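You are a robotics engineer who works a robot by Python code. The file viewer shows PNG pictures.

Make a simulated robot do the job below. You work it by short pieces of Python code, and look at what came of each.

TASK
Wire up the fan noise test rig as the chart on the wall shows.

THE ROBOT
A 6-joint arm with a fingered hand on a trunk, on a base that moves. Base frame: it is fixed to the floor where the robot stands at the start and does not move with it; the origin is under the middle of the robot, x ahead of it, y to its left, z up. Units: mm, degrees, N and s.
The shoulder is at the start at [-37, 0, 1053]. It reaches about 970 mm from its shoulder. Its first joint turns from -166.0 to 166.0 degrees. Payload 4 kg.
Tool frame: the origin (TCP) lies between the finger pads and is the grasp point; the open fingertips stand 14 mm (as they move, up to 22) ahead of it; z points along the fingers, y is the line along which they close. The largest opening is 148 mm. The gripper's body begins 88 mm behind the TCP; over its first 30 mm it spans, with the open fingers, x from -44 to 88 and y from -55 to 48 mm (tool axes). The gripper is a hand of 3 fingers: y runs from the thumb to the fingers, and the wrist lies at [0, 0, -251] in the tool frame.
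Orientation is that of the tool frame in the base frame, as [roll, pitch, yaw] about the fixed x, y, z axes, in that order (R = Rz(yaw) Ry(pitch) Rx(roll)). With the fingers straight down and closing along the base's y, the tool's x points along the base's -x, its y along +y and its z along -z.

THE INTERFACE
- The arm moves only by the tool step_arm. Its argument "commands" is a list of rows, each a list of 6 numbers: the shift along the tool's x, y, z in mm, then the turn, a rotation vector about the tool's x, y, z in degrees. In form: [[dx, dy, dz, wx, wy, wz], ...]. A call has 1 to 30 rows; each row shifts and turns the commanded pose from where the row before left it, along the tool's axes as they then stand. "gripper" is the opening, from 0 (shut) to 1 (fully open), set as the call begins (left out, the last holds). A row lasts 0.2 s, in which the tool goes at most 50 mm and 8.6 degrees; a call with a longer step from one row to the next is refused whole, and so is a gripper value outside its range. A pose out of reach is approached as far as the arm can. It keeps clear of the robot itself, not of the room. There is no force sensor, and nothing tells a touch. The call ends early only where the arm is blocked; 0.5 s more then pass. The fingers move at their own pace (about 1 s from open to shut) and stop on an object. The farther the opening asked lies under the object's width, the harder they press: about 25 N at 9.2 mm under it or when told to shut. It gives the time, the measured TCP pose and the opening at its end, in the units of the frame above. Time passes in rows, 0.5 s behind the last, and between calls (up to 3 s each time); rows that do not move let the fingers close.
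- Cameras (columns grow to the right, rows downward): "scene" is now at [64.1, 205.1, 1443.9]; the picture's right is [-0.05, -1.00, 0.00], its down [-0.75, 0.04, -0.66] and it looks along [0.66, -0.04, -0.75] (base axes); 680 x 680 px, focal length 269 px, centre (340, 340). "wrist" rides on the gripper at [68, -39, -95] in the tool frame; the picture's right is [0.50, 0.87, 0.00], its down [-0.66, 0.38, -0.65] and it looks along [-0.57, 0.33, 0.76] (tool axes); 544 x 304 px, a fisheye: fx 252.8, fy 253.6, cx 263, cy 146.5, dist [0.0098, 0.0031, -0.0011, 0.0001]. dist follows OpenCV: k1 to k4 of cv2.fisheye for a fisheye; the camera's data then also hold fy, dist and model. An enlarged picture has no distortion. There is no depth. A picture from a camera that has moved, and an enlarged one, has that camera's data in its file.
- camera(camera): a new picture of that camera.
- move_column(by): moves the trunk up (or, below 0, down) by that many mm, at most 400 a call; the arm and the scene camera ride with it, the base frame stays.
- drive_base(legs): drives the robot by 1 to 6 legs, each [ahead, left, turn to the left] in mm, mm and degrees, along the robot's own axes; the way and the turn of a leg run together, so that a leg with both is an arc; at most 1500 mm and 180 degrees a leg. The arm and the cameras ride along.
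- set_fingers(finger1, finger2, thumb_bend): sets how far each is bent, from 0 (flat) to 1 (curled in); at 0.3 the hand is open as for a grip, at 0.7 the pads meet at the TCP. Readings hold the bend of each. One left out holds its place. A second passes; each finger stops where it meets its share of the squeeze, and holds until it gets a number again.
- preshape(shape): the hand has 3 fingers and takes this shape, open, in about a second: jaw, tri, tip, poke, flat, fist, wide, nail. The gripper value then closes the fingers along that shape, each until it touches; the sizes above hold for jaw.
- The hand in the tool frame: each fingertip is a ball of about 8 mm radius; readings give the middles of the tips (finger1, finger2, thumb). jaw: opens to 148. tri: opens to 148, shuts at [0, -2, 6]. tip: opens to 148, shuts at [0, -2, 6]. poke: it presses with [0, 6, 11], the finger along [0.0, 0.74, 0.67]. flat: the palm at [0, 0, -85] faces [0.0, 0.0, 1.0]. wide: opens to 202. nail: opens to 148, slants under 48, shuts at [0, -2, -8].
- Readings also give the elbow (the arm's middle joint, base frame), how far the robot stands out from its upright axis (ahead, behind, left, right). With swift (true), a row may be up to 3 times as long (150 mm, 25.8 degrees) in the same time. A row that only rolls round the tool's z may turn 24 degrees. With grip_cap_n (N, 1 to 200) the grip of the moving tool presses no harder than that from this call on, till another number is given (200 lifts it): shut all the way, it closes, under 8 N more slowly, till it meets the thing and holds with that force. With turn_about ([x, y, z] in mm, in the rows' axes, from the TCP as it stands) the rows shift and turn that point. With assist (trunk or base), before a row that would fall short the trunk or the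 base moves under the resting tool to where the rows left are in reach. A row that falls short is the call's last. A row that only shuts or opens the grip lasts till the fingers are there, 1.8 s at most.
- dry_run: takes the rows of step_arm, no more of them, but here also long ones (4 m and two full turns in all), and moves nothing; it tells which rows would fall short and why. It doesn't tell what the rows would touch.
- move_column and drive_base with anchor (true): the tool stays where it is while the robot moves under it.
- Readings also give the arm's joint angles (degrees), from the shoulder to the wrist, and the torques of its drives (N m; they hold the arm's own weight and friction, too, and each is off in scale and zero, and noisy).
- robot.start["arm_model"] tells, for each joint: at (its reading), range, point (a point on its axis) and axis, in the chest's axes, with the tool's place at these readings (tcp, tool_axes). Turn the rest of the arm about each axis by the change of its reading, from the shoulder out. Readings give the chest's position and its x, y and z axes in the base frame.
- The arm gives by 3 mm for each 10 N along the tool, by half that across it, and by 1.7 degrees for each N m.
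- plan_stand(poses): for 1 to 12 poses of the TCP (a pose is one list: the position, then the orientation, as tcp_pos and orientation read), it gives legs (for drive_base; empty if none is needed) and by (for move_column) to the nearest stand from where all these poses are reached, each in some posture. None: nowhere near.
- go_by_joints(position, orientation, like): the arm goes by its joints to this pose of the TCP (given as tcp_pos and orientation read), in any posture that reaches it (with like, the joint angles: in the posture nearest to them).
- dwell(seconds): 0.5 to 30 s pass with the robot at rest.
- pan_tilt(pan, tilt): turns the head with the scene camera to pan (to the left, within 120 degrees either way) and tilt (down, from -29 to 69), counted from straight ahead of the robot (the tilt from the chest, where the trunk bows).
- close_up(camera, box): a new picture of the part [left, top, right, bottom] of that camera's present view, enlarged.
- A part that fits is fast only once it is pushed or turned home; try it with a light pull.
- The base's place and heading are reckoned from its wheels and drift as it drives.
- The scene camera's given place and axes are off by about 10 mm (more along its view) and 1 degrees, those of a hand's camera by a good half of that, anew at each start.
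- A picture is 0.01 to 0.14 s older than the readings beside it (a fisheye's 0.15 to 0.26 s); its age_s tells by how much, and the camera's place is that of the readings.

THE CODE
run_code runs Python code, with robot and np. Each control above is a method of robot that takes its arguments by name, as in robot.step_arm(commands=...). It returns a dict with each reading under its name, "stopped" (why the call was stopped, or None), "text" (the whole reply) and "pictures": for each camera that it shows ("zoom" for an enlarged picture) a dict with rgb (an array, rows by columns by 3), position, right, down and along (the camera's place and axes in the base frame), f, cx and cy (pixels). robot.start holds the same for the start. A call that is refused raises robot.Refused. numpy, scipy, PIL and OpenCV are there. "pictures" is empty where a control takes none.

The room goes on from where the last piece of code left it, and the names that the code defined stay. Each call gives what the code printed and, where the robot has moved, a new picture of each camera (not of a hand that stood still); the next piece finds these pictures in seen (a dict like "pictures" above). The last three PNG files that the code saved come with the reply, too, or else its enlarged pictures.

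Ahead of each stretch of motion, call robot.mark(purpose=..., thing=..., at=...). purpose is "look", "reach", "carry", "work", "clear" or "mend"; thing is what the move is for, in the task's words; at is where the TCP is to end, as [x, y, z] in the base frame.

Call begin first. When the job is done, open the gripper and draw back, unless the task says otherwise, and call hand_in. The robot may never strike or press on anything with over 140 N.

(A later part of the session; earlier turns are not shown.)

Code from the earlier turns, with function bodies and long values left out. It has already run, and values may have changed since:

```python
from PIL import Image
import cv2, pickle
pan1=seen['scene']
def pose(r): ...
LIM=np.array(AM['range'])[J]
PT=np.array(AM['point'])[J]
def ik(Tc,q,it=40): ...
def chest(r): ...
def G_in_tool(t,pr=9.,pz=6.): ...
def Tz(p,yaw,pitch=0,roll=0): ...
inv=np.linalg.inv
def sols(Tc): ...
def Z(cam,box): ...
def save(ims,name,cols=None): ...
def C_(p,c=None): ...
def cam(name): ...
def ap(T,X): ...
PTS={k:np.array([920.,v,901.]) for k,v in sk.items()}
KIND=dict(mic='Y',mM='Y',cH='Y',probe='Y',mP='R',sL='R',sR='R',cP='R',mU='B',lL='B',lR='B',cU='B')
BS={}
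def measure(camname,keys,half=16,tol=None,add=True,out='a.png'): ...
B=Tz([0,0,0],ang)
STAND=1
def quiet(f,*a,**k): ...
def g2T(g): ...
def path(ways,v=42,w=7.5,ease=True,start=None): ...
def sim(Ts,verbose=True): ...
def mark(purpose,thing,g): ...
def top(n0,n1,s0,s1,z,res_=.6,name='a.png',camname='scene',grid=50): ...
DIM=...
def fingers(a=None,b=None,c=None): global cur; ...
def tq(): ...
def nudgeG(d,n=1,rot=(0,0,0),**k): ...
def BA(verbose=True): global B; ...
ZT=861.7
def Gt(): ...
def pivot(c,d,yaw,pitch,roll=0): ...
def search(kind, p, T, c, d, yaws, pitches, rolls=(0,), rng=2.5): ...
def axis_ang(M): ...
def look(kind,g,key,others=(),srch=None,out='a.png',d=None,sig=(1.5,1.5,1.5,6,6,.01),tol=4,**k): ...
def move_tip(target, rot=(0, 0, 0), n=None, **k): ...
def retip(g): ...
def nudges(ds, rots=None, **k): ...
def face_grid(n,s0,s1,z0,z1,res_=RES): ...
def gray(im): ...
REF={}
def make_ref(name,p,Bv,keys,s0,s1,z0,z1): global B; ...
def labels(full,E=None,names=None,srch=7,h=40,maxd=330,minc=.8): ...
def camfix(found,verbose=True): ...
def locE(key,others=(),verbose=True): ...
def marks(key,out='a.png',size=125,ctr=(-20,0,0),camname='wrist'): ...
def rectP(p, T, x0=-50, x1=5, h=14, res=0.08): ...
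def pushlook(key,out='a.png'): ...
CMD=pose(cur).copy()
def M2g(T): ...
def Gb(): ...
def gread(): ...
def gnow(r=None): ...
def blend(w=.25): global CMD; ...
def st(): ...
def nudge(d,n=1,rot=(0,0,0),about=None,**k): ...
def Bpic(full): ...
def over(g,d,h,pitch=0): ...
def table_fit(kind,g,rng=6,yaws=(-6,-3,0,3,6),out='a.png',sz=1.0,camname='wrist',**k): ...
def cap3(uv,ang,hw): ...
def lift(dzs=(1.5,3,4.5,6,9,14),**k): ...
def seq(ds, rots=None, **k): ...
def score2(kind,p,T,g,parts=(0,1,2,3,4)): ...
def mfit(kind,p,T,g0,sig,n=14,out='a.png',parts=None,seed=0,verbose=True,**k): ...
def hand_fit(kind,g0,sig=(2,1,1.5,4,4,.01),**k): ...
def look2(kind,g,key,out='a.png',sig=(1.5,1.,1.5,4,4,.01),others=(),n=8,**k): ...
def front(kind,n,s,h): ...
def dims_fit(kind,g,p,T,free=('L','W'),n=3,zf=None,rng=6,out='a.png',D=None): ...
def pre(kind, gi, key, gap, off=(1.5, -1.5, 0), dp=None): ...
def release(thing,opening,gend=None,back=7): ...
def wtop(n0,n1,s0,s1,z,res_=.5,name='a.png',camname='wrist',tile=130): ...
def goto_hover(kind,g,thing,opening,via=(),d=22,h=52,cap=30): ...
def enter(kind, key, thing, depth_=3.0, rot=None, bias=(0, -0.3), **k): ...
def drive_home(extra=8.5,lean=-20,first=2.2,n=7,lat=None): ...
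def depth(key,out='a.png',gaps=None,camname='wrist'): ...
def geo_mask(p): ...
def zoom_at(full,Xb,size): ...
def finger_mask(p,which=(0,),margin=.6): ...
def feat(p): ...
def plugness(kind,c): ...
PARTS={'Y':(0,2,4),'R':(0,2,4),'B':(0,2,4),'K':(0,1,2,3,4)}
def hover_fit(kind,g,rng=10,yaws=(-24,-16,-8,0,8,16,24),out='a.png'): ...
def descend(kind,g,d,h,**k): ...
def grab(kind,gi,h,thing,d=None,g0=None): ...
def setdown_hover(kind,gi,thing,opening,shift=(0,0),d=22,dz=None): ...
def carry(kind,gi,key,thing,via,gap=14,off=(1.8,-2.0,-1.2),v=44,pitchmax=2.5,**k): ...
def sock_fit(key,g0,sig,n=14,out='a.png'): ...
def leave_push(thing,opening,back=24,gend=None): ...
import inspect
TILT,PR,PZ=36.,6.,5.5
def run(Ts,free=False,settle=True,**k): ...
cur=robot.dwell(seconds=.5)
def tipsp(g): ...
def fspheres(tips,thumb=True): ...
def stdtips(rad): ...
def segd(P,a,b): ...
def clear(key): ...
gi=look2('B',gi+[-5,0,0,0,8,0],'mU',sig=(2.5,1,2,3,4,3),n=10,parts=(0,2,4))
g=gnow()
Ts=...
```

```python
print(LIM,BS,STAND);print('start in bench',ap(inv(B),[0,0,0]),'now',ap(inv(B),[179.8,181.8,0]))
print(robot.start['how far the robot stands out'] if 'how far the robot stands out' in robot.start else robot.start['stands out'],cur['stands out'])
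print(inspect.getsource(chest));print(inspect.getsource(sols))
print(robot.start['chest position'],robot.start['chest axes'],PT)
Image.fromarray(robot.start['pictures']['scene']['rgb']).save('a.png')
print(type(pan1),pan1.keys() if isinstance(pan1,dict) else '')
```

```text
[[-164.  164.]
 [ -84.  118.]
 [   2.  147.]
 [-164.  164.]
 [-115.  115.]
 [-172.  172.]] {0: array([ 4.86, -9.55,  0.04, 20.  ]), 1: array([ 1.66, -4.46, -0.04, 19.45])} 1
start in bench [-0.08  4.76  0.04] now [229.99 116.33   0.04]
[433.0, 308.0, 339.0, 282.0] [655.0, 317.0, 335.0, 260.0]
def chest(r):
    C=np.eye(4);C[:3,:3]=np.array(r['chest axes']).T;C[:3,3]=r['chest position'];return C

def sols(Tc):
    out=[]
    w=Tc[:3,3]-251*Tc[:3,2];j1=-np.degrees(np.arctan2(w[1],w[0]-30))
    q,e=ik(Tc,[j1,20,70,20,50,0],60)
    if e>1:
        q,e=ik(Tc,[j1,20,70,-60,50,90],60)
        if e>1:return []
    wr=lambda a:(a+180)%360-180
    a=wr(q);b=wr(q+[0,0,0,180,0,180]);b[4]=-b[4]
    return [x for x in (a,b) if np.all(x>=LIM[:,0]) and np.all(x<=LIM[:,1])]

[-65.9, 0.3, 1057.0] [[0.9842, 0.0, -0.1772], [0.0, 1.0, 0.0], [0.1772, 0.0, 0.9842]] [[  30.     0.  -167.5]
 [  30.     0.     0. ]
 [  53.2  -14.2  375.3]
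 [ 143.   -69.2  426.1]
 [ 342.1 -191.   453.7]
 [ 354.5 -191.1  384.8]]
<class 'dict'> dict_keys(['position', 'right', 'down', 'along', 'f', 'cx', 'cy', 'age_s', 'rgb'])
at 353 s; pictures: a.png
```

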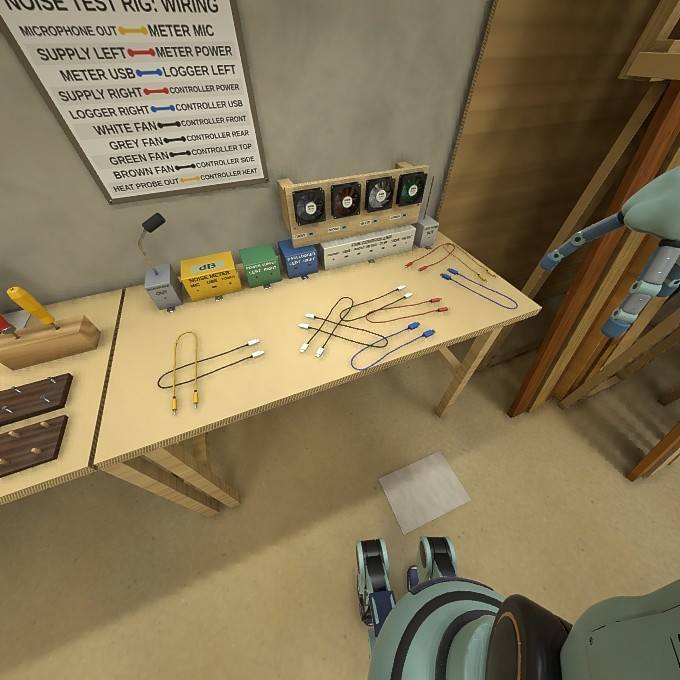

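```python
p0_=robot.start['pictures']['scene'];B0_=Tz(BS[0][:3],BS[0][3])
def onfloor(p,uv,Bx,z=0):
    d=np.array(p['along'])+np.array(p['right'])*(uv[0]-p['cx'])/p['f']+np.array(p['down'])*(uv[1]-p['cy'])/p['f'];o=np.array(p['position']);return ap(inv(Bx),o+d*(z-o[2])/d[2])
for nm_,uv in [('sheet',(378,480)),('sheet',(440,451)),('sheet',(471,499)),('sheet',(405,533)),('leg',(441,417)),('legL',(215,515)),('legL2',(238,505)),('rack',(512,416)),('rack2',(632,477))]:print(nm_,onfloor(p0_,uv,B0_).round())
f=cam('scene');p=Z('scene',[300,490,640,680]);save([p['rgb']],'a.png')
for uv in[(362,590),(470,590),(380,680)]:print(onfloor(f,uv,B).round(),onfloor(f,uv,B,500).round())
```

```text
sheet [ 385. -131.   -0.]
sheet [ 380. -497.   -0.]
sheet [ 141. -495.   -0.]
sheet [ 151. -138.   -0.]
leg [ 534. -621.   -0.]
legL [548. 621.  -0.]
legL2 [547. 518.  -0.]
rack [ 379. -999.   -0.]
rack2 [  -97. -1292.    -0.]
[436. 244.   0.] [392. 274. 500.]
[ 435. -163.    0.] [391.  15. 500.]
[226. 200.   0.] [258. 246. 500.]
at 353 s; pictures: a.png
```

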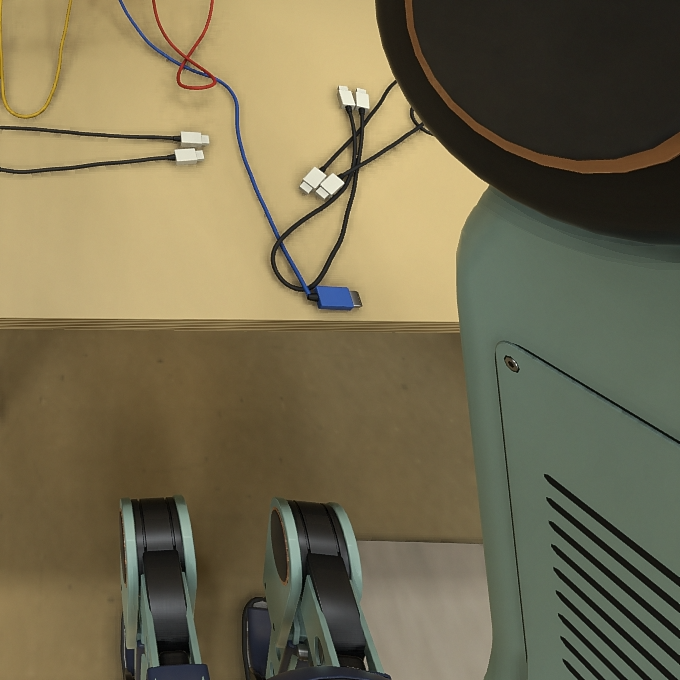

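```python
print(onfloor(f,(500,340+542/2),B).round(),onfloor(f,(535,340+543.5/2),B).round())
p=Z('scene',[465,585,545,665]);im=np.array(Image.fromarray(p0_['rgb']).crop((360,430,490,560)).resize((680,680),Image.BICUBIC));save([p['rgb'],im],'a.png')
Crel=inv(Tz([230,116.3,0],19-19.45))@inv(B)@chest(cur);print(M2g(Crel))
def Tof(g,t,pz=5.5):
    g=list(g)+[0]*(6-len(g));return Tz(g[:3],g[3],g[4],g[5])@inv(G_in_tool(t,6.,pz))
def solb(Cb,T):
    Tc=inv(Cb)@T;w=Tc[:3,3]-251*Tc[:3,2];j1=-np.degrees(np.arctan2(w[1],w[0]-30));out=[]
    for s5,s6,s7 in((0,50,0),(80,30,-80),(-80,30,80),(0,70,150),(0,70,-150)):
        q,e=ik(Tc,[j1,20,80,s5,s6,s7],80)
        if e<1:
            q=(q+180)%360-180
            if q[4]<0:q=(q+[0,0,0,180,0,180]+180)%360-180;q[4]=-q[4]
            return q
    return None
JOBS={'R2a':([840,-413,871,110],20,-10),'R2b':([795,-445,871,102],20,-10),'sR':([905,98,906,0],20,-10),'sRl':([912,98,906,0],40,-10),'cP':([905,-127,906,0],20,-10),'B2a':([700,-480,870,18],36,5.5),'lR':([905,-37,905,0],36,5.5),'Y2a':([690,-585,871,180],20,-10),'Y2b':([700,-632,871,180],20,-10),'probe':([905,-532,906,0],20,-10),'probel':([912,-532,906,0],40,-10),'K3':([592,78,870,130],36,5.5),'K2':([695,15,870,0],36,5.5),'K1':([640,205,870,-90],36,5.5),'B1a':([487,105,870,-90],36,5.5),'K4':([700,-290,870,-83],36,5.5),'cF':([908,-227,903,0],36,5.5),'cS':([908,-377,903,0],36,5.5),'grey':([945,-62,995,0],60,5.5),'green':([945,-422,995,0],60,5.5)}
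for stn in[(230,-210,0,0),(260,-210,0,0),(250,-210,0,-50)]:
    Cb=Tz([stn[0],stn[1],stn[3]],stn[2])@Crel;print(stn)
    for k,(g,t,pz) in JOBS.items():
        q=solb(Cb,Tof(g,t,pz));print('  ',k,None if q is None else q.round().astype(int))
```

```text
[ 379. -251.    0.] [ 376. -376.    0.]
[-63.98   0.69 980.84   0.24  11.87  -0.  ]
(230, -210, 0, 0)
   R2a None
   R2b [  29   52   37   21   94 -132]
   sR [-28  50  34 -16  67  30]
   sRl [-30  38  66 -42  36  56]
   cP [-8 33 66 -6 50 10]
   B2a [  44   19  107   63   45 -107]
   lR [-18  27  81 -29  29  39]
   Y2a [ 35  51  39  -5  96 145]
   Y2b None
   probe [ 29  54  28  16  71 -31]
   probel [ 32  40  63  42  38 -57]
   K3 [ -20   22   97   32   67 -128]
   K2 [-35  10 121 -75  26  98]
   K1 None
   B1a [-60  31  90 -26  88 162]
   K4 [ -9  17 105 -46  58 121]
   cF [ 2 23 88  4 22 -5]
   cS [ 18  27  81  29  28 -38]
   grey [-17  21  90 -97  16 103]
   green [ 24  24  85  89  23 -96]
(260, -210, 0, 0)
   R2a [  26   55   30   19   99 -135]
   R2b [  31   45   52   21   88 -136]
   sR [-29  42  50 -17  60  34]
   sRl [-32  34  74 -48  34  63]
   cP [-8 28 75 -6 46 12]
   B2a [  47   16  112   64   46 -111]
   lR [-19  23  89 -34  26  45]
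   Y2a [ 36  45  53  -5  89 144]
   Y2b [ 39  56  31  -5  99 141]
   probe [ 31  44  47  18  62 -35]
   probel [ 33  35  72  47  36 -63]
   K3 [ -21   18  104   33   64 -128]
   K2 [-38   7 125 -78  28 104]
   K1 [-56  59  33 -30 111 145]
   B1a [-63  29  94 -24  87 165]
   K4 [-10  14 111 -47  57 124]
   cF [ 2 19 95  5 18 -6]
   cS [ 19  23  89  34  26 -44]
   grey [ -18   17   97 -105   18  112]
   green [  25   21   92   95   24 -104]
(250, -210, 0, -50)
   R2a None
   R2b [  31   46   42   21   96 -133]
   sR [-29  44  38 -16  70  31]
   sRl [-32  33  68 -41  40  55]
   cP [-8 27 68 -6 54 11]
   B2a [  47   13  108   58   50 -102]
   lR [-19  21  83 -27  33  37]
   Y2a [ 36  45  43  -5  98 143]
   Y2b None
   probe [ 31  47  32  16  73 -32]
   probel [ 33  34  65  41  41 -55]
   K3 [ -21   15   99   32   71 -124]
   K2 [-38   3 121 -63  31  87]
   K1 None
   B1a [-63  26  90 -24  93 162]
   K4 [-10  10 106 -44  62 118]
   cF [ 2 17 89  4 26 -5]
   cS [ 19  21  83  27  33 -36]
   grey [-18  15  91 -80  17  86]
   green [ 25  19  85  78  24 -85]
at 353 s; pictures: a.png
```

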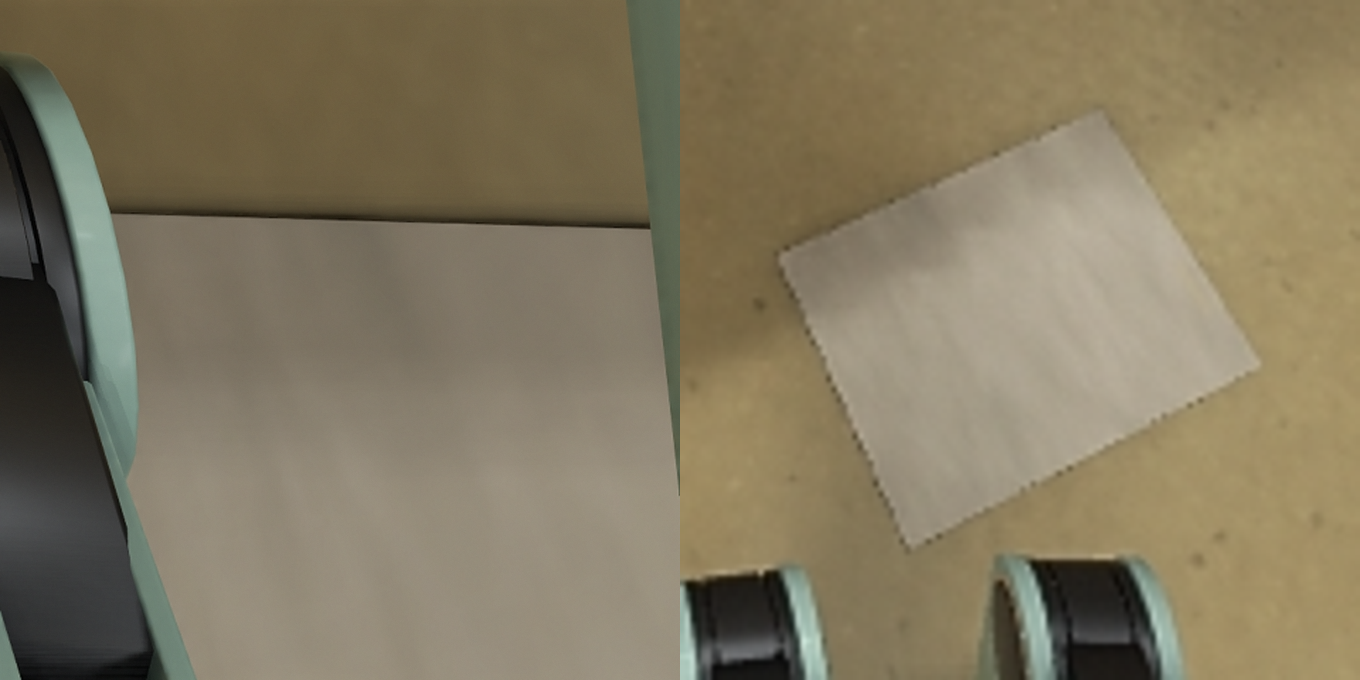

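```python
def mode(m,t=None):
    global TILT,PR,PZ
    TILT,PR,PZ=(t or 20.,6.,-10.) if m=='nail' else (t or 36.,6.,5.5)
mode('nail');print(gnow())
gw=[765,-75,985,100,0,0]
Ts=path([[830,200,975,15,0,0],gw],v=48,w=8);ok,Q=sim(Ts)
if ok:
    robot.mark(purpose='reach',thing='red power plug',at=[float(v) for v in g2T([820,-405,880,105,0,0])[:3,3].round()])
    run(Ts,gripper=.118,grip_cap_n=30,free=True,settle=False)
    r0=cur;cur=robot.drive_base(legs=[[45,-331,0]]);print(cur['text']);CMD=pose(cur).copy();st()
```

```text
[859.77 279.48 960.96   0.04 -12.     0.  ]
sim ok True n 15 end [  28.   37.   48.   21.   97. -128.    0.] min [ -19.   15.   48.  -22.   36. -128.    0.] max [28. 37. 84. 25. 97. 32.  0.] min|J6| 36.0 maxstep [ 5.  4.  6. 10.  7. 16.]
t 356.5 G [765.  -75.6 984.8 100.   -0.    0. ] read-cmd [ 0.1 -1.7 -0.6  0.1 -0.2 -0. ] q [  28   37   47   22   98 -128] tips [[13.3, 8.0, -8.8], [-14.1, 7.1, -8.5], [-0.3, -16.8, -8.0]] [0.71, 0.71, 0.58]
time: 360.1
tcp_pos: [898.6, -121.2, 973.9]
orientation: [159.8, 0.0, -150.6]
width: 16.6
shape: nail
bend: [0.71, 0.71, 0.58]
fingertips: [[13.3, 8.0, -8.8], [-14.1, 7.1, -8.5], [-0.3, -16.8, -8.0]]
joint angles: [27.9, 36.9, 0.0, 47.4, 21.5, 97.7, -127.8]
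joint torques: [1.86, -22.94, 0.18, -7.11, 0.2, 0.19, 0.08]
elbow: [598.0, -146.5, 1199.7]
trunk travel left (down, up): [-125.0, 192.0]
robot x, y, heading: [329.0, -111.4, 19.0]
stands out: [606.0, 317.0, 335.0, 341.0]
chest position: [268.3, -133.8, 981.6]
chest axes: [[0.9251, 0.3191, -0.2057], [-0.3262, 0.9453, -0.0002], [0.1943, 0.0673, 0.9786]]
head pan, tilt: [0.0, 42.0]
t 360.1 G [ 806.5 -406.6  985.4  100.    -0.2    0. ] read-cmd [0. 0. 0. 0. 0. 0.] q [  28   37   47   22   98 -128] tips [[13.3, 8.0, -8.8], [-14.1, 7.1, -8.5], [-0.3, -16.8, -8.0]] [0.71, 0.71, 0.58]
at 360 s; pictures: scene, wrist
```

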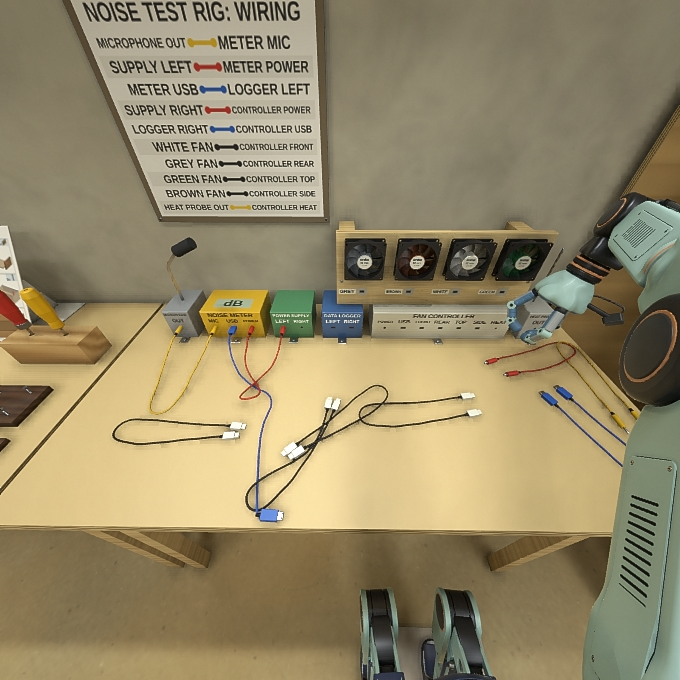

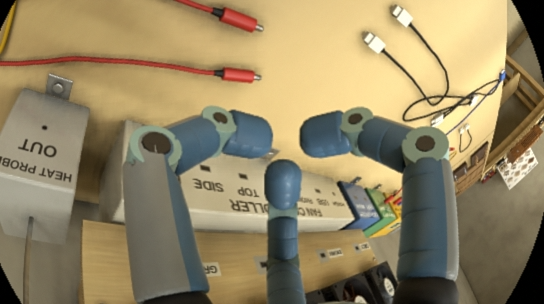

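```python
STAND=2;BS[2]=BS[1].copy()
fd=measure('scene',['sR','lL','lR','cP','cU','cF','cR','cT','cS','cH','grey','brown','white','green'],half=20,add=False)
```

```text
sR [-0.   -0.96  0.29] [6.5 6.1] 30 744
lL [-0.   -0.84 -0.03] [13.2  5.5] 71 737
lR [-0.   -0.8  -0.21] [13.   5.2] 67 738
cP [ 0.   -0.91 -0.58] [6.8 6.8] 35 747
cU [-0.   -1.01 -0.76] [13.7  6. ] 79 757
cF [ 0.   -1.07 -0.92] [11.6  6.4] 72 770
cR [-0.   -1.33 -1.17] [11.7  6.5] 70 786
cT [-0.   -1.55 -1.38] [11.8  6.5] 71 805
cS [-0.   -1.71 -1.59] [11.7  6.2] 68 827
cH [ 0.   -2.03 -1.78] [4.7 4.7] 17 851
grey [ 0.   -1.1  -0.35] [11.6  6.4] 70 713
brown [ 0.   -1.25 -0.61] [11.6  6.3] 68 732
white [-0.   -1.59 -1.  ] [11.7  6.4] 70 771
green [ 0.   -2.11 -1.41] [11.6  6.2] 68 825
at 360 s; pictures: a.png
```

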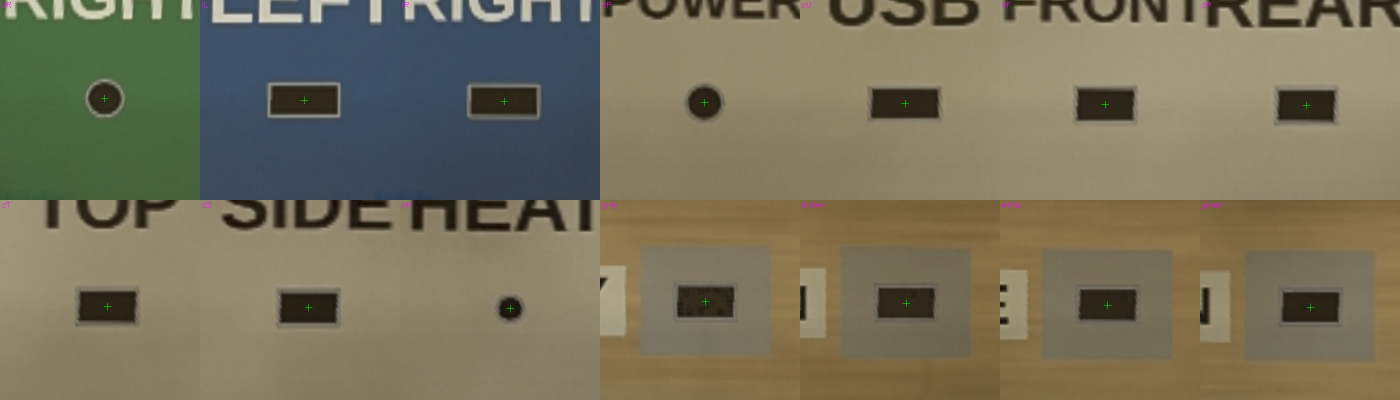

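```python
fd=quiet(measure,'scene',['sR','lL','lR','cP','cU','cF','cR','cT','cS','cH','grey','brown','white','green'],half=20,add=True,out=None)
quiet(BA)
fd=measure('wrist',['probe','cH','cS','cT','cR','cF','cU','cP'],half=14,add=True,tol=9,out='b.png')
s_=BA();print({k:PTS[k].round(1).tolist() for k in KIND});st()
top(450,960,-720,-150,ZT+5,.55,'a.png')
```

```text
probe [-0.    2.98  2.12] [4.6 4.5] 16 227
cS [-0.    2.43  1.57] [11.5  6.2] 69 249
cT [-0.    2.48  1.39] [11.6  6.3] 70 275
cU [0.   2.92 0.84] [13.7  5.9] 80 383
cP [-0.   3.4  0.8] [7.  6.8] 37 424
scene [ 8.51  8.9   6.23 -0.12 -0.69 -0.47  0.01] [1.1  1.75 1.51 0.11 0.1  0.09 0.1 ]
wrist [-11.98  -1.42  -9.54  -0.29   0.32   0.27   0.13] [0.48 0.64 1.04 0.07 0.1  0.11 0.1 ]
B [ 0.56 -2.26  0.11 19.35] [0.89 2.25 0.45 0.13]
rms 0.055 max [0.26 0.19] K1a 1 vn [0.65 0.43 0.38 0.02 0.07 0.1 ] last [ 0.24 -0.46 -0.48 -0.01 -0.02  0.03] zsock 901.88 {'Y1a': array([546.06, 417.06, 867.98]), 'K1a': array([667.6 , 215.99, 866.57])}
{'mic': [920.0, 427.9, 901.9], 'mM': [920.1, 333.1, 901.9], 'cH': [920.0, -426.9, 901.9], 'probe': [920.0, -531.9, 901.9], 'mP': [920.0, 233.1, 901.9], 'sL': [919.9, 148.0, 901.9], 'sR': [920.0, 98.0, 901.9], 'cP': [920.0, -126.9, 901.9], 'mU': [920.0, 283.1, 901.9], 'lL': [920.0, 13.0, 901.9], 'lR': [920.0, -37.0, 901.9], 'cU': [920.0, -176.9, 901.9], 'cF': [920.0, -226.9, 901.9], 'cR': [920.0, -276.9, 901.9], 'cT': [920.0, -326.9, 901.9], 'cS': [920.0, -376.9, 901.9], 'grey': [954.7, -61.9, 994.0], 'brown': [954.7, -181.8, 994.0], 'white': [954.7, -301.8, 994.0], 'green': [954.7, -421.8, 994.0]}
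t 360.1 G [ 807.5 -407.6  985.3  100.1   -0.2   -0. ] read-cmd [0. 0. 0. 0. 0. 0.] q [  28   37   47   22   98 -128] tips [[13.3, 8.0, -8.8], [-14.1, 7.1, -8.5], [-0.3, -16.8, -8.0]] [0.71, 0.71, 0.58]
px->n=960-0.55*y, s=-150-0.55*x
at 360 s; pictures: b.png, a.png
```

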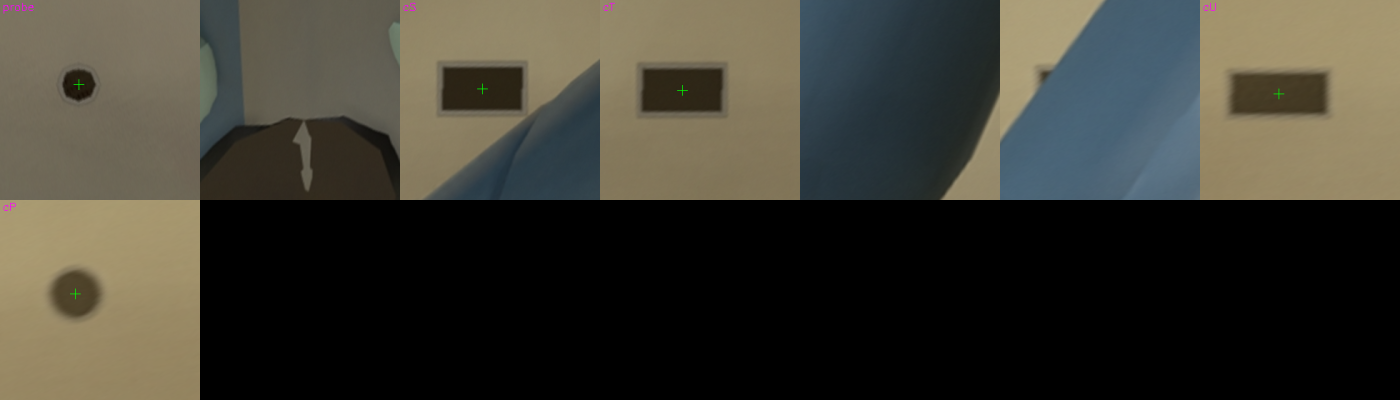

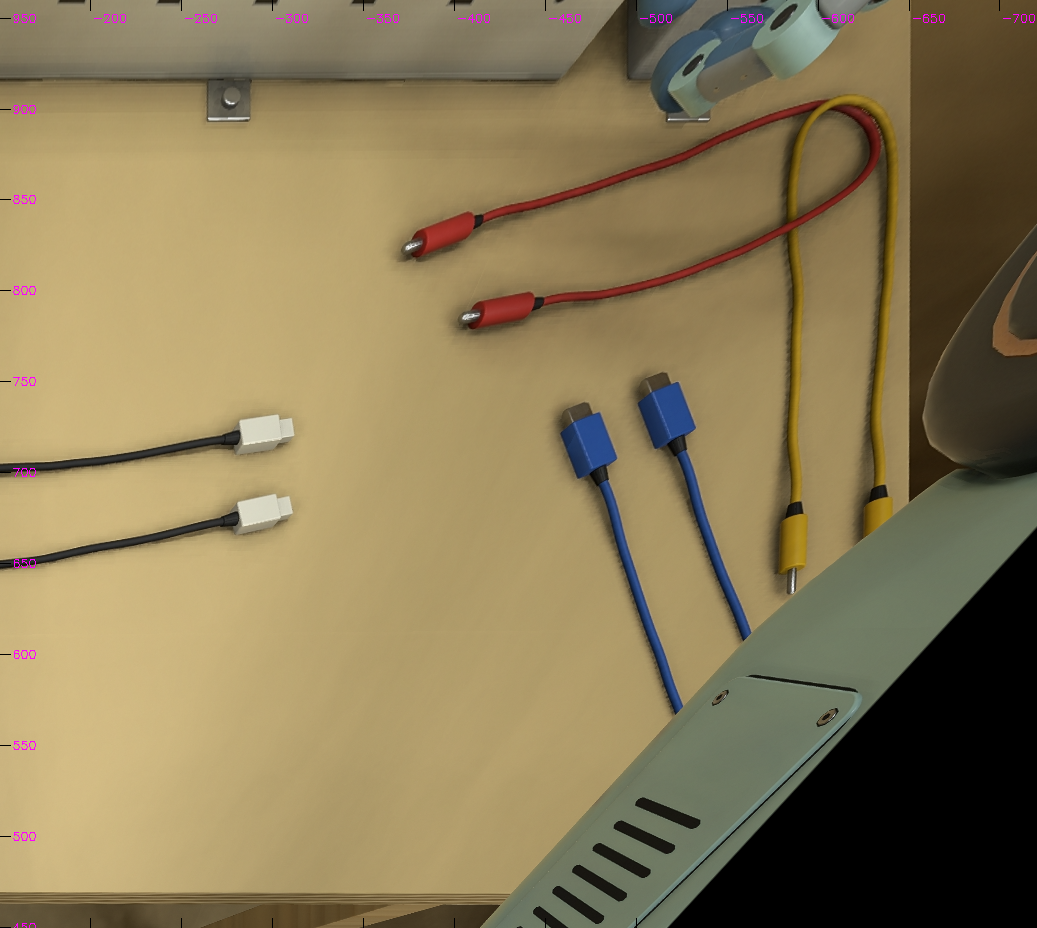

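```python
for k,v in REF.items():print(k,v['key'],v['rel'][0,0],v['rel'][-1,-1],v['im'].shape,len(v['pts']))
fs_=cam('scene');ims=[]
for name,keys,s0,s1,z0,z1,c in[('ctl1',['cP','cU','cF'],-125,28,-8,50,-50),('ctl2',['cR','cT','cS','cH'],-178,28,-8,50,-75),('fan1',['grey','brown'],-150,75,-22,24,-40),('fan2',['white','green'],-150,85,-22,24,-35)]:
    p=zoom_at(fs_,ap(B,PTS[keys[0]]+[0,c,15]),113);ims.append(make_ref(name,p,B,keys,s0,s1,z0,z1))
fw_=cam('wrist');p=zoom_at(fw_,ap(B,PTS['probe']+[0,0,20]),130);ims.append(make_ref('probe',p,B,['probe'],-36,36,-8,50))
out=[]
for nm_,im in zip(['ctl1','ctl2','fan1','fan2','probe'],ims):
    im=im.copy()
    for x,y in REF[nm_]['pts']:cv2.circle(im,(int(x),int(y)),5,(255,0,0),-1)
    o=np.zeros((im.shape[0],1200,3),'u1');o[:,:min(1200,im.shape[1])]=im[:,:1200];out.append(o)
Image.fromarray(np.vstack(out)).save('a.png')
```

```text
mic mic [ 0.  30.9 48.9] [  0.  -30.9 -11.9] (305, 310, 3) 12
meter mM [ 0.  23.9 48.9] [   0.  -123.9  -11.9] (305, 740, 3) 36
supply sL [ 0.  23.9 48.9] [  0.  -73.9 -11.9] (305, 490, 3) 23
logger lL [ 0.  23.9 48.9] [  0.  -73.9 -11.9] (305, 490, 3) 27
ctl1 [[-1.08, -0.47], [-1.15, -0.56], [-1.16, -0.58]]
ctl2 [[-1.24, -0.69], [-1.27, -0.75], [-1.4, -0.8], [-1.49, -0.88]]
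fan1 [[-1.21, -0.32], [-1.27, -0.52]]
fan2 [[-1.31, -0.73], [-1.49, -0.8]]
probe [[0.66, 0.57]]
at 360 s; pictures: a.png
```

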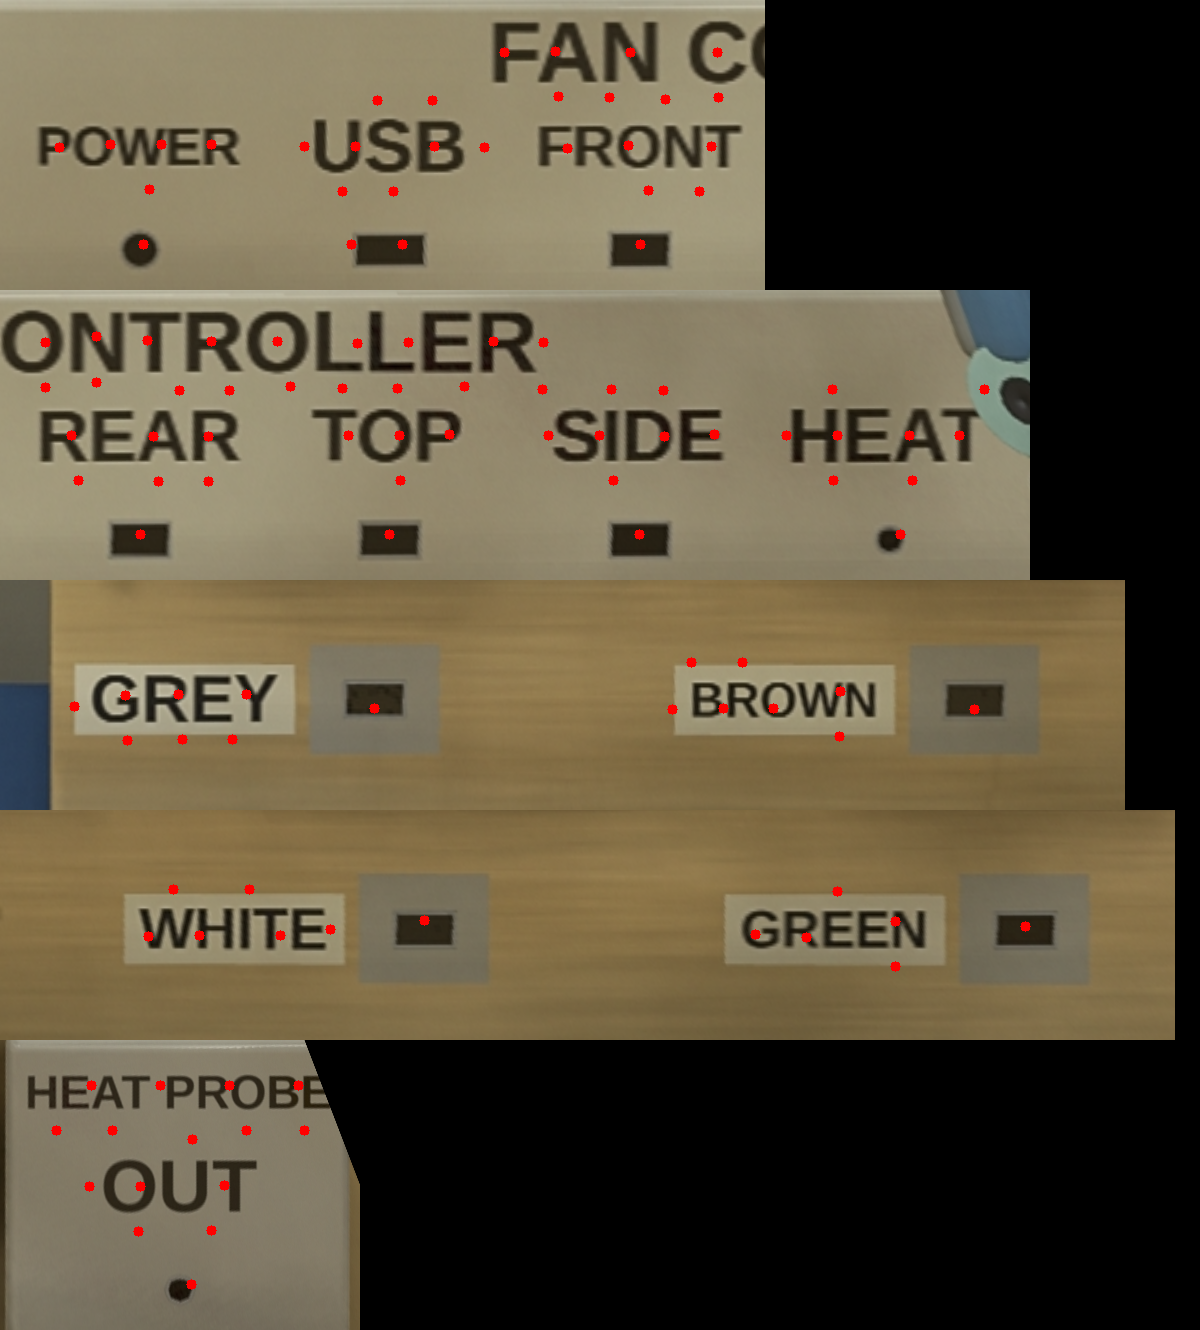

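```python
ZT=861.7
OPEN={'B':.625,'K':.632}
def pad_hover(kind,g,thing,via=(),t=36,d=19,h=42,cap=15,op=None,fit=True,v=48,**k):
    mode('pad',t);gh=over(g,d,h);Ts=path([*via,gh],v=v,w=8);ok,Q=sim(Ts)
    if not ok:return
    mark('reach',thing,over(g,d,4));op=op or OPEN[kind];need=cur['shape']!='fingers' or cur['bend'][2]<.93 or max(abs(cur['bend'][0]-op),abs(cur['bend'][1]-op))>.016
    run(Ts,grip_cap_n=cap,free=True,settle=not need)
    if need:fingers(op,1.0,op);blend(.3)
    return hover_fit(kind,g,**k) if fit else g
gB=front('B',716,-473.5,19)
gp=pad_hover('B',gB,'blue USB plug',via=[[760,-440,955,60,0,0]])
```

```text
sim ok True n 12 end [  47.   12.  111.   60.   49. -106.    0.] min [  28.   12.   47.   21.   49. -128.    0.] max [  47.   37.  111.   60.   98. -106.    0.] min|J6| 49.0 maxstep [3. 3. 7. 4. 6. 3.]
t 363.0 G [ 711.1 -475.7  908.3   19.    -0.     0. ] read-cmd [-0.2 -1.5  0.3 -0.   0.   0.1] q [  47   12  111   60   49 -106] tips [[13.3, 8.0, -8.8], [-14.1, 7.1, -8.5], [-0.3, -16.8, -8.0]] [0.71, 0.71, 0.58]
t 364.2 G [ 711.1 -475.7  908.3   19.    -0.     0. ] read-cmd [-0.2 -1.4  0.5 -0.   0.   0.1] q [  47   12  111   60   49 -106] tips [[12.7, 8.3, 0.2], [-13.9, 7.4, 0.6], [0.1, 14.2, -22.8]] [0.68, 0.69, 0.89]
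tips in G [[-1.3, 12.7, 5.6], [-1.7, -13.9, 4.8], [-10.0, 0.1, 27.7]]
B g [ 727.36 -468.46  865.45   21.27    0.      0.  ] score 6.47 sd [0.22 0.05 0.16 0.12 0.02 0.02]
table by vision 861.0
at 364 s; pictures: scene, wrist, a.png
```

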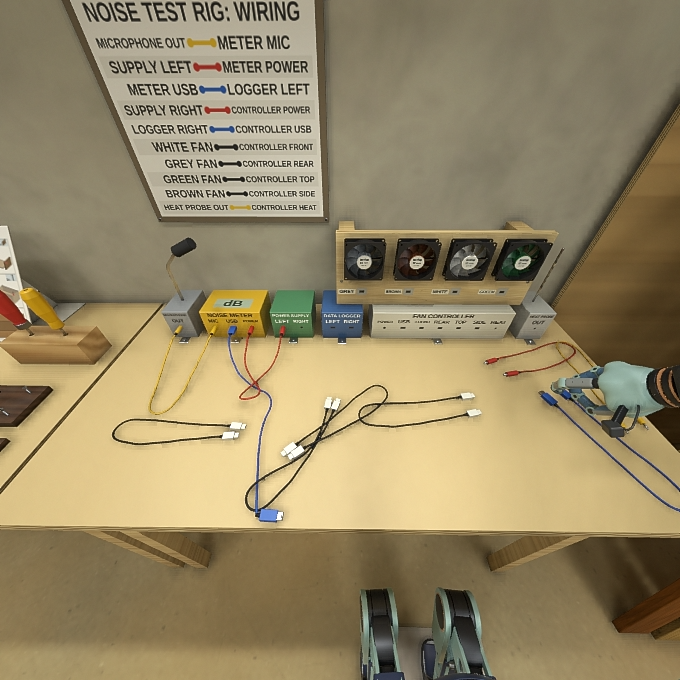

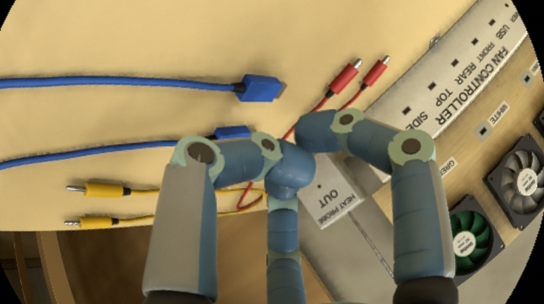

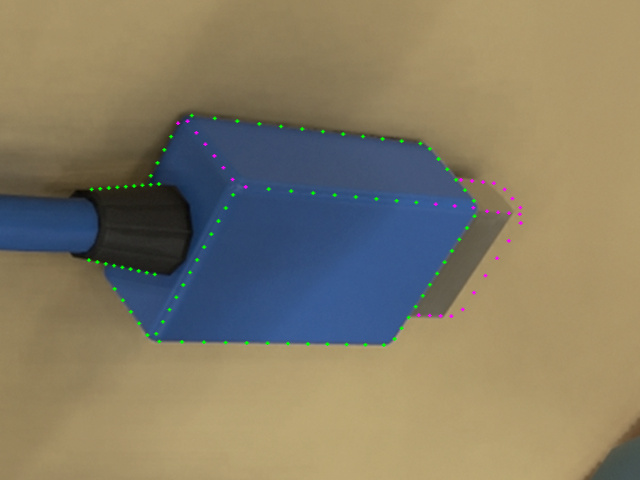

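```python
def pad_down(kind,g,d=19,Hg=8.3,v=10):
    h=Hg-DIM[kind]['H']/2;gh=over(g,d,h);Ts=path([over(g,d,h+14),gh],v=v,w=8)
    if not sim(Ts,False)[0]:print('LIMIT');sim(Ts);return
    run(Ts);tq();gi=hand_fit(kind,[d,0,-h,0,0,0],sig=(1.5,1.5,1.5,1.5,.01,.01),n=6,parts=PARTS[kind])
    print('G over table',round(DIM[kind]['H']/2-gi[2],1),'tips',ap(inv(Gt()),np.array(cur['fingertips']))[:2].round(1).tolist());return gi
gi=pad_down('B',gp)
```

```text
t 365.7 G [ 709.7 -475.4  869.3   21.3    0.     0. ] read-cmd [ 1.1  0.2 -1.2 -0.2 -0.1  0. ] q [  46   17  112   64   47 -113] tips [[19.9, 11.9, 6.8], [-20.9, 11.4, 5.5], [-0.3, 27.7, -38.0]] [0.62, 0.62, 1.0]
tq [  2.12 -15.97  -5.64   0.38   0.27   0.07]
B g [17.78 -1.12 -2.64  0.3   0.    0.  ] score 5.8 sd [0.28 0.18 0.13 0.2  0.02 0.02]
G over table 7.1 tips [[5.5, 19.9, 2.4], [4.4, -20.9, 3.2]]
at 366 s; pictures: scene, wrist, a.png
```

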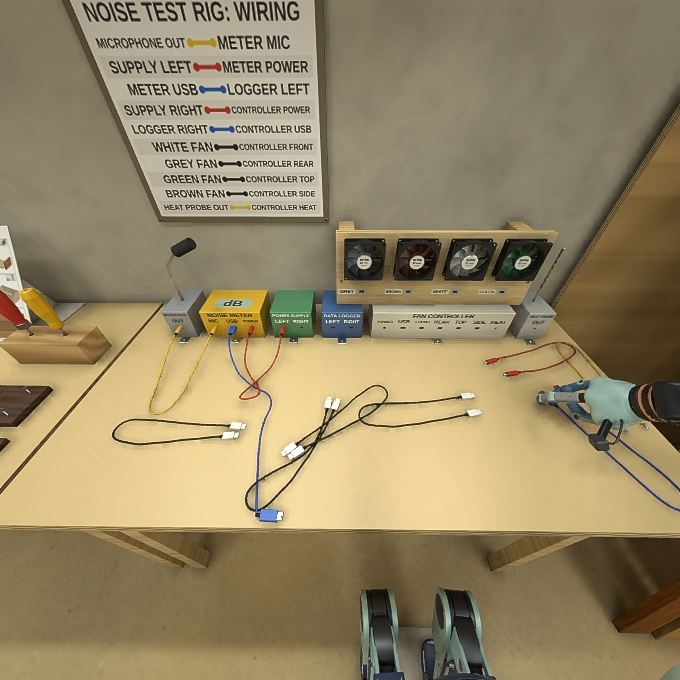

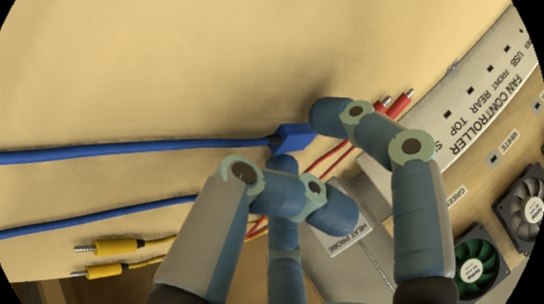

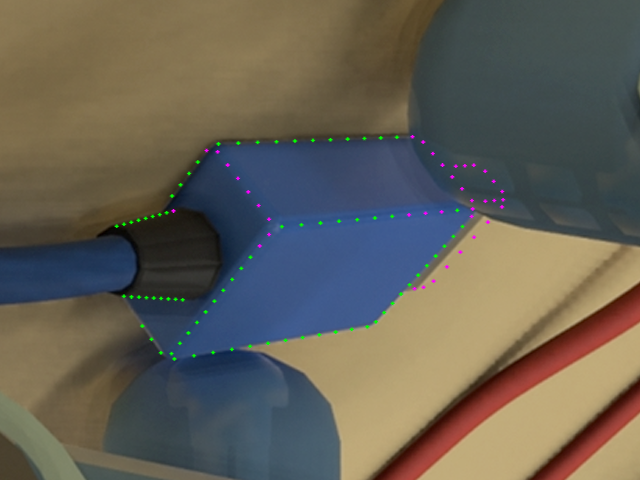

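```python
def pad_grab(kind,gi,thing,Hg=8.0,d=None,num=.8):
    dv=np.array([0 if d is None else gi[0]-d,gi[1]-gi[0]*np.sin(np.radians(gi[3])),Hg-(DIM[kind]['H']/2-gi[2])])
    if np.abs(dv).max()>.6:nudgeG(dv,settle=False)
    fingers(num,None,num);tq()
    mark('carry',thing,gnow()+[0,0,14,0,0,0]);lift((2,5,9,14))
    g=hand_fit(kind,[(d or gi[0])-3,0,-5,0,-3,0],sig=(2,2,2,5,7,5),parts=PARTS[kind],n=14);print('tips in plug',tipsp(g));return g
gi=pad_grab('B',gi,'blue USB plug')
```

```text
t 366.2 G [ 710.1 -476.5  870.2   21.3    0.     0. ] read-cmd [-0.2  0.2 -1.2 -0.2 -0.1  0. ] q [  46   16  112   64   47 -113] tips [[19.9, 11.9, 6.8], [-20.9, 11.4, 5.5], [-0.3, 27.7, -38.0]] [0.62, 0.62, 1.0]
t 367.1 G [ 710.1 -476.5  870.2   21.3    0.     0. ] read-cmd [-0.1  0.3 -0.9 -0.2 -0.1  0. ] q [  46   16  112   64   47 -113] tips [[12.6, 4.7, 3.3], [-13.0, 5.9, 2.4], [-0.3, 27.7, -38.0]] [0.68, 0.68, 1.0]
tips in G [[-2.3, 12.6, 1.0], [-1.9, -13.0, 2.4], [-8.0, -0.3, 47.9]]
tq [  2.15 -15.01  -5.44   0.3    0.14   0.05]
t 368.4 G [ 710.1 -476.5  884.2   21.3    0.     0. ] read-cmd [ 0.5 -0.6 -1.5 -0.2 -0.1  0. ] q [  47   15  111   62   48 -111] tips [[13.3, 5.3, 2.9], [-13.5, 4.5, 3.2], [-0.3, 27.0, -40.3]] [0.68, 0.68, 1.0]
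tq [  2.14 -15.32  -6.4    0.44   0.31   0.08]
[[-2.1, 13.3, 1.7], [-2.6, -13.5, 1.0], [-9.9, -0.3, 49.4]]
B g [13.39  0.97 -4.26  0.38  0.27  1.97] score 5.21 sd [0.49 0.38 0.29 0.41 0.3  0.61]
tips in plug [[-15.4, 12.6, 5.4], [-16.1, -14.2, 5.7]]
at 368 s; pictures: scene, wrist, a.png
```

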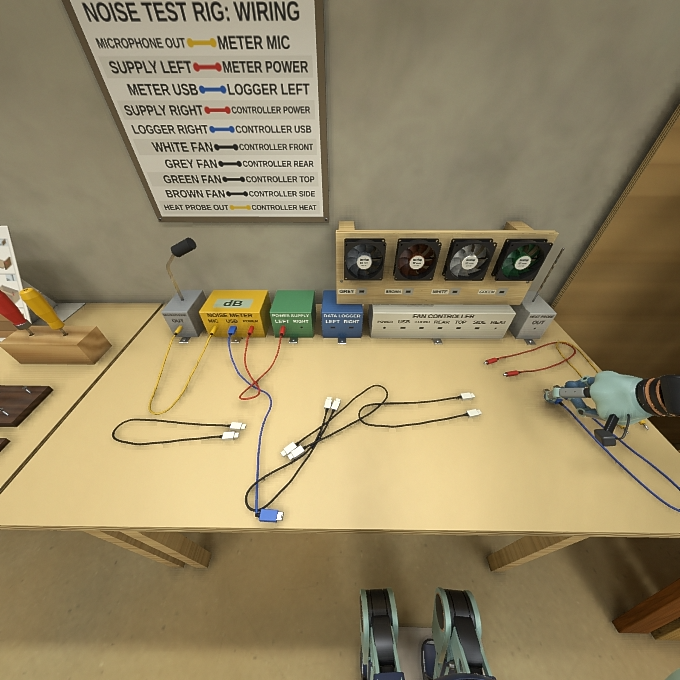

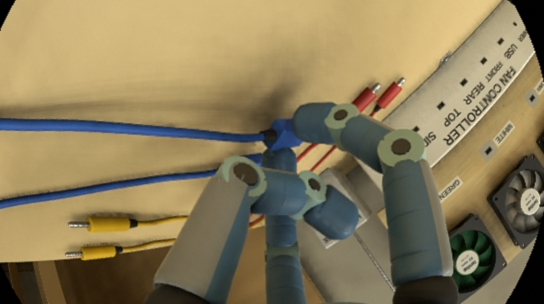

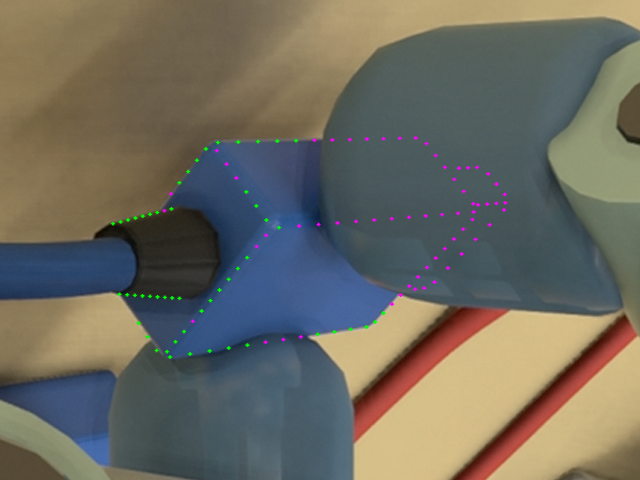

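```python
gi=carry('B',gi,'lR','blue USB plug',[[745,-420,960,30,0,0],[800,-280,1050,35,0,0],[820,-110,1050,20,0,0],[835,-45,975,5,0,0]],gap=10,off=(0,0,0),v=46);print(tipsp(gi))
```

```text
sim ok True n 16 end [-22.  19.  95. -44.  27.  55.   0.] min [ -24.   -3.   95.  -46.   26. -111.    0.] max [ 47.  19. 111.  62.  59.  58.   0.] min|J6| 26.0 maxstep [ 9.  6.  4. 17.  6. 25.]
t 372.5 G [887.3 -37.5 905.7  -0.4  -0.3  -1.9] read-cmd [ 0.1  0.8 -1.2  0.   0.1  0.1] q [-22  20  95 -43  27  54] tips [[6.6, 3.6, 0.5], [-6.9, 4.5, -0.7], [-0.2, 27.0, -40.9]] [0.72, 0.72, 1.0]
tq [ -1.21 -18.84  -7.03  -0.23  -0.38   0.1 ]
camfix [] + 23 [ 1.97  0.96 -0.09 -0.03  0.04 -0.16] sd [0.21 0.21 0.3 ] res [0.3 1.1] out 0
B g [13.13  1.62 -5.72 -2.62 -6.76  0.74] score 2.32 sd [2.07 1.13 1.53 3.02 3.59 4.24]
tip-socket [-9.68  0.65 -1.46] plug ypr [-2.9 -7.  -1.2] G [-30.9  -0.3   3.3] vis-cmd [ 1.8  0.2 -0.5] pinch in plug [-16.7  -2.4  11.2]
[[-17.1, 4.3, 10.4], [-16.3, -9.2, 12.0]]
at 372 s; pictures: scene, wrist, a.png
```

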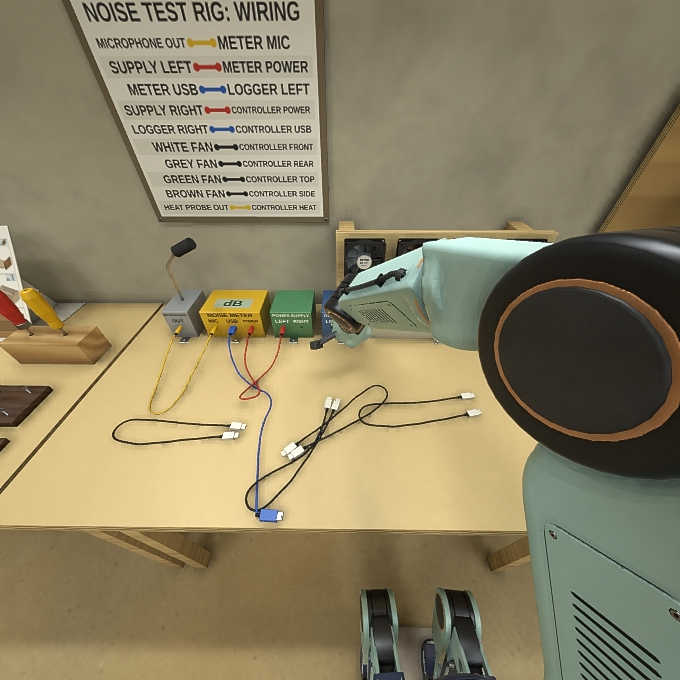

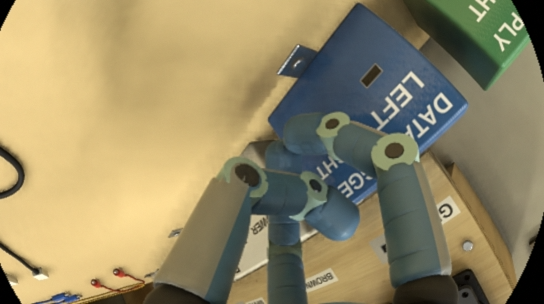

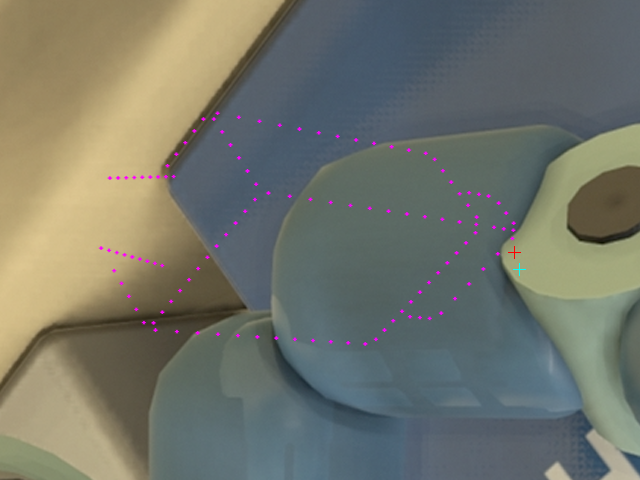

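```python
f=cam('wrist');p=Z('wrist',[20,234,110,304]);save([p['rgb']],'a.png')
c=C_(p);print(p['rgb'].shape)
```

```text
(544, 544, 3)
at 372 s; pictures: a.png
```

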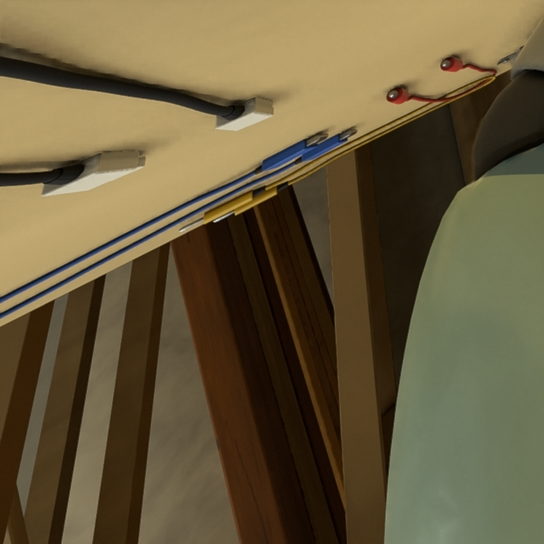

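```python
mode('nail');gB=np.array([725,-467,865.6,21,0,0])
mark('mend','blue USB plug',over(gB,22,6))
Ts=path([[845,-60,945,3,0,0],[770,-300,960,12,0,0],over(gB,22,52)],v=48,w=8);ok,Q=sim(Ts)
if ok:
    run(Ts,gripper=.155,grip_cap_n=20,free=True,settle=False);fingers(None,1.0,None);blend(.3)
    gp=hover_fit('B',gB,rng=14)
```

```text
sim ok True n 13 end [ 40.  13. 102.  33.  50. -81.   0.] min [-22.   5.  89. -44.  27. -81.   0.] max [ 40.  19. 105.  33.  50.  55.   0.] min|J6| 27.0 maxstep [ 7.  4.  6. 14.  9. 15.]
t 375.7 G [ 704.7 -475.   916.9   21.    -0.    -0. ] read-cmd [ 0.7 -0.4 -2.2  0.   0.  -0.1] q [ 40  13 102  34  50 -81] tips [[16.8, 8.2, -8.2], [-16.7, 9.3, -8.2], [-0.3, -20.0, -8.6]] [0.69, 0.69, 0.57]
t 377.0 G [ 704.7 -475.   916.9   21.    -0.    -0. ] read-cmd [ 0.8 -0.2 -2.2  0.   0.  -0.2] q [ 40  13 103  34  50 -81] tips [[16.8, 8.2, -8.2], [-16.7, 9.3, -8.2], [-0.1, 20.8, -33.6]] [0.69, 0.69, 0.94]
tips in G [[2.7, 16.8, -0.9], [3.7, -16.7, -0.6], [5.8, -0.1, 27.2]]
B g [ 727.47 -462.35  866.47   23.69    0.      0.  ] score 6.94 sd [0.18 0.05 0.18 0.11 0.02 0.02]
table by vision 862.0
at 377 s; pictures: scene, wrist, a.png
```

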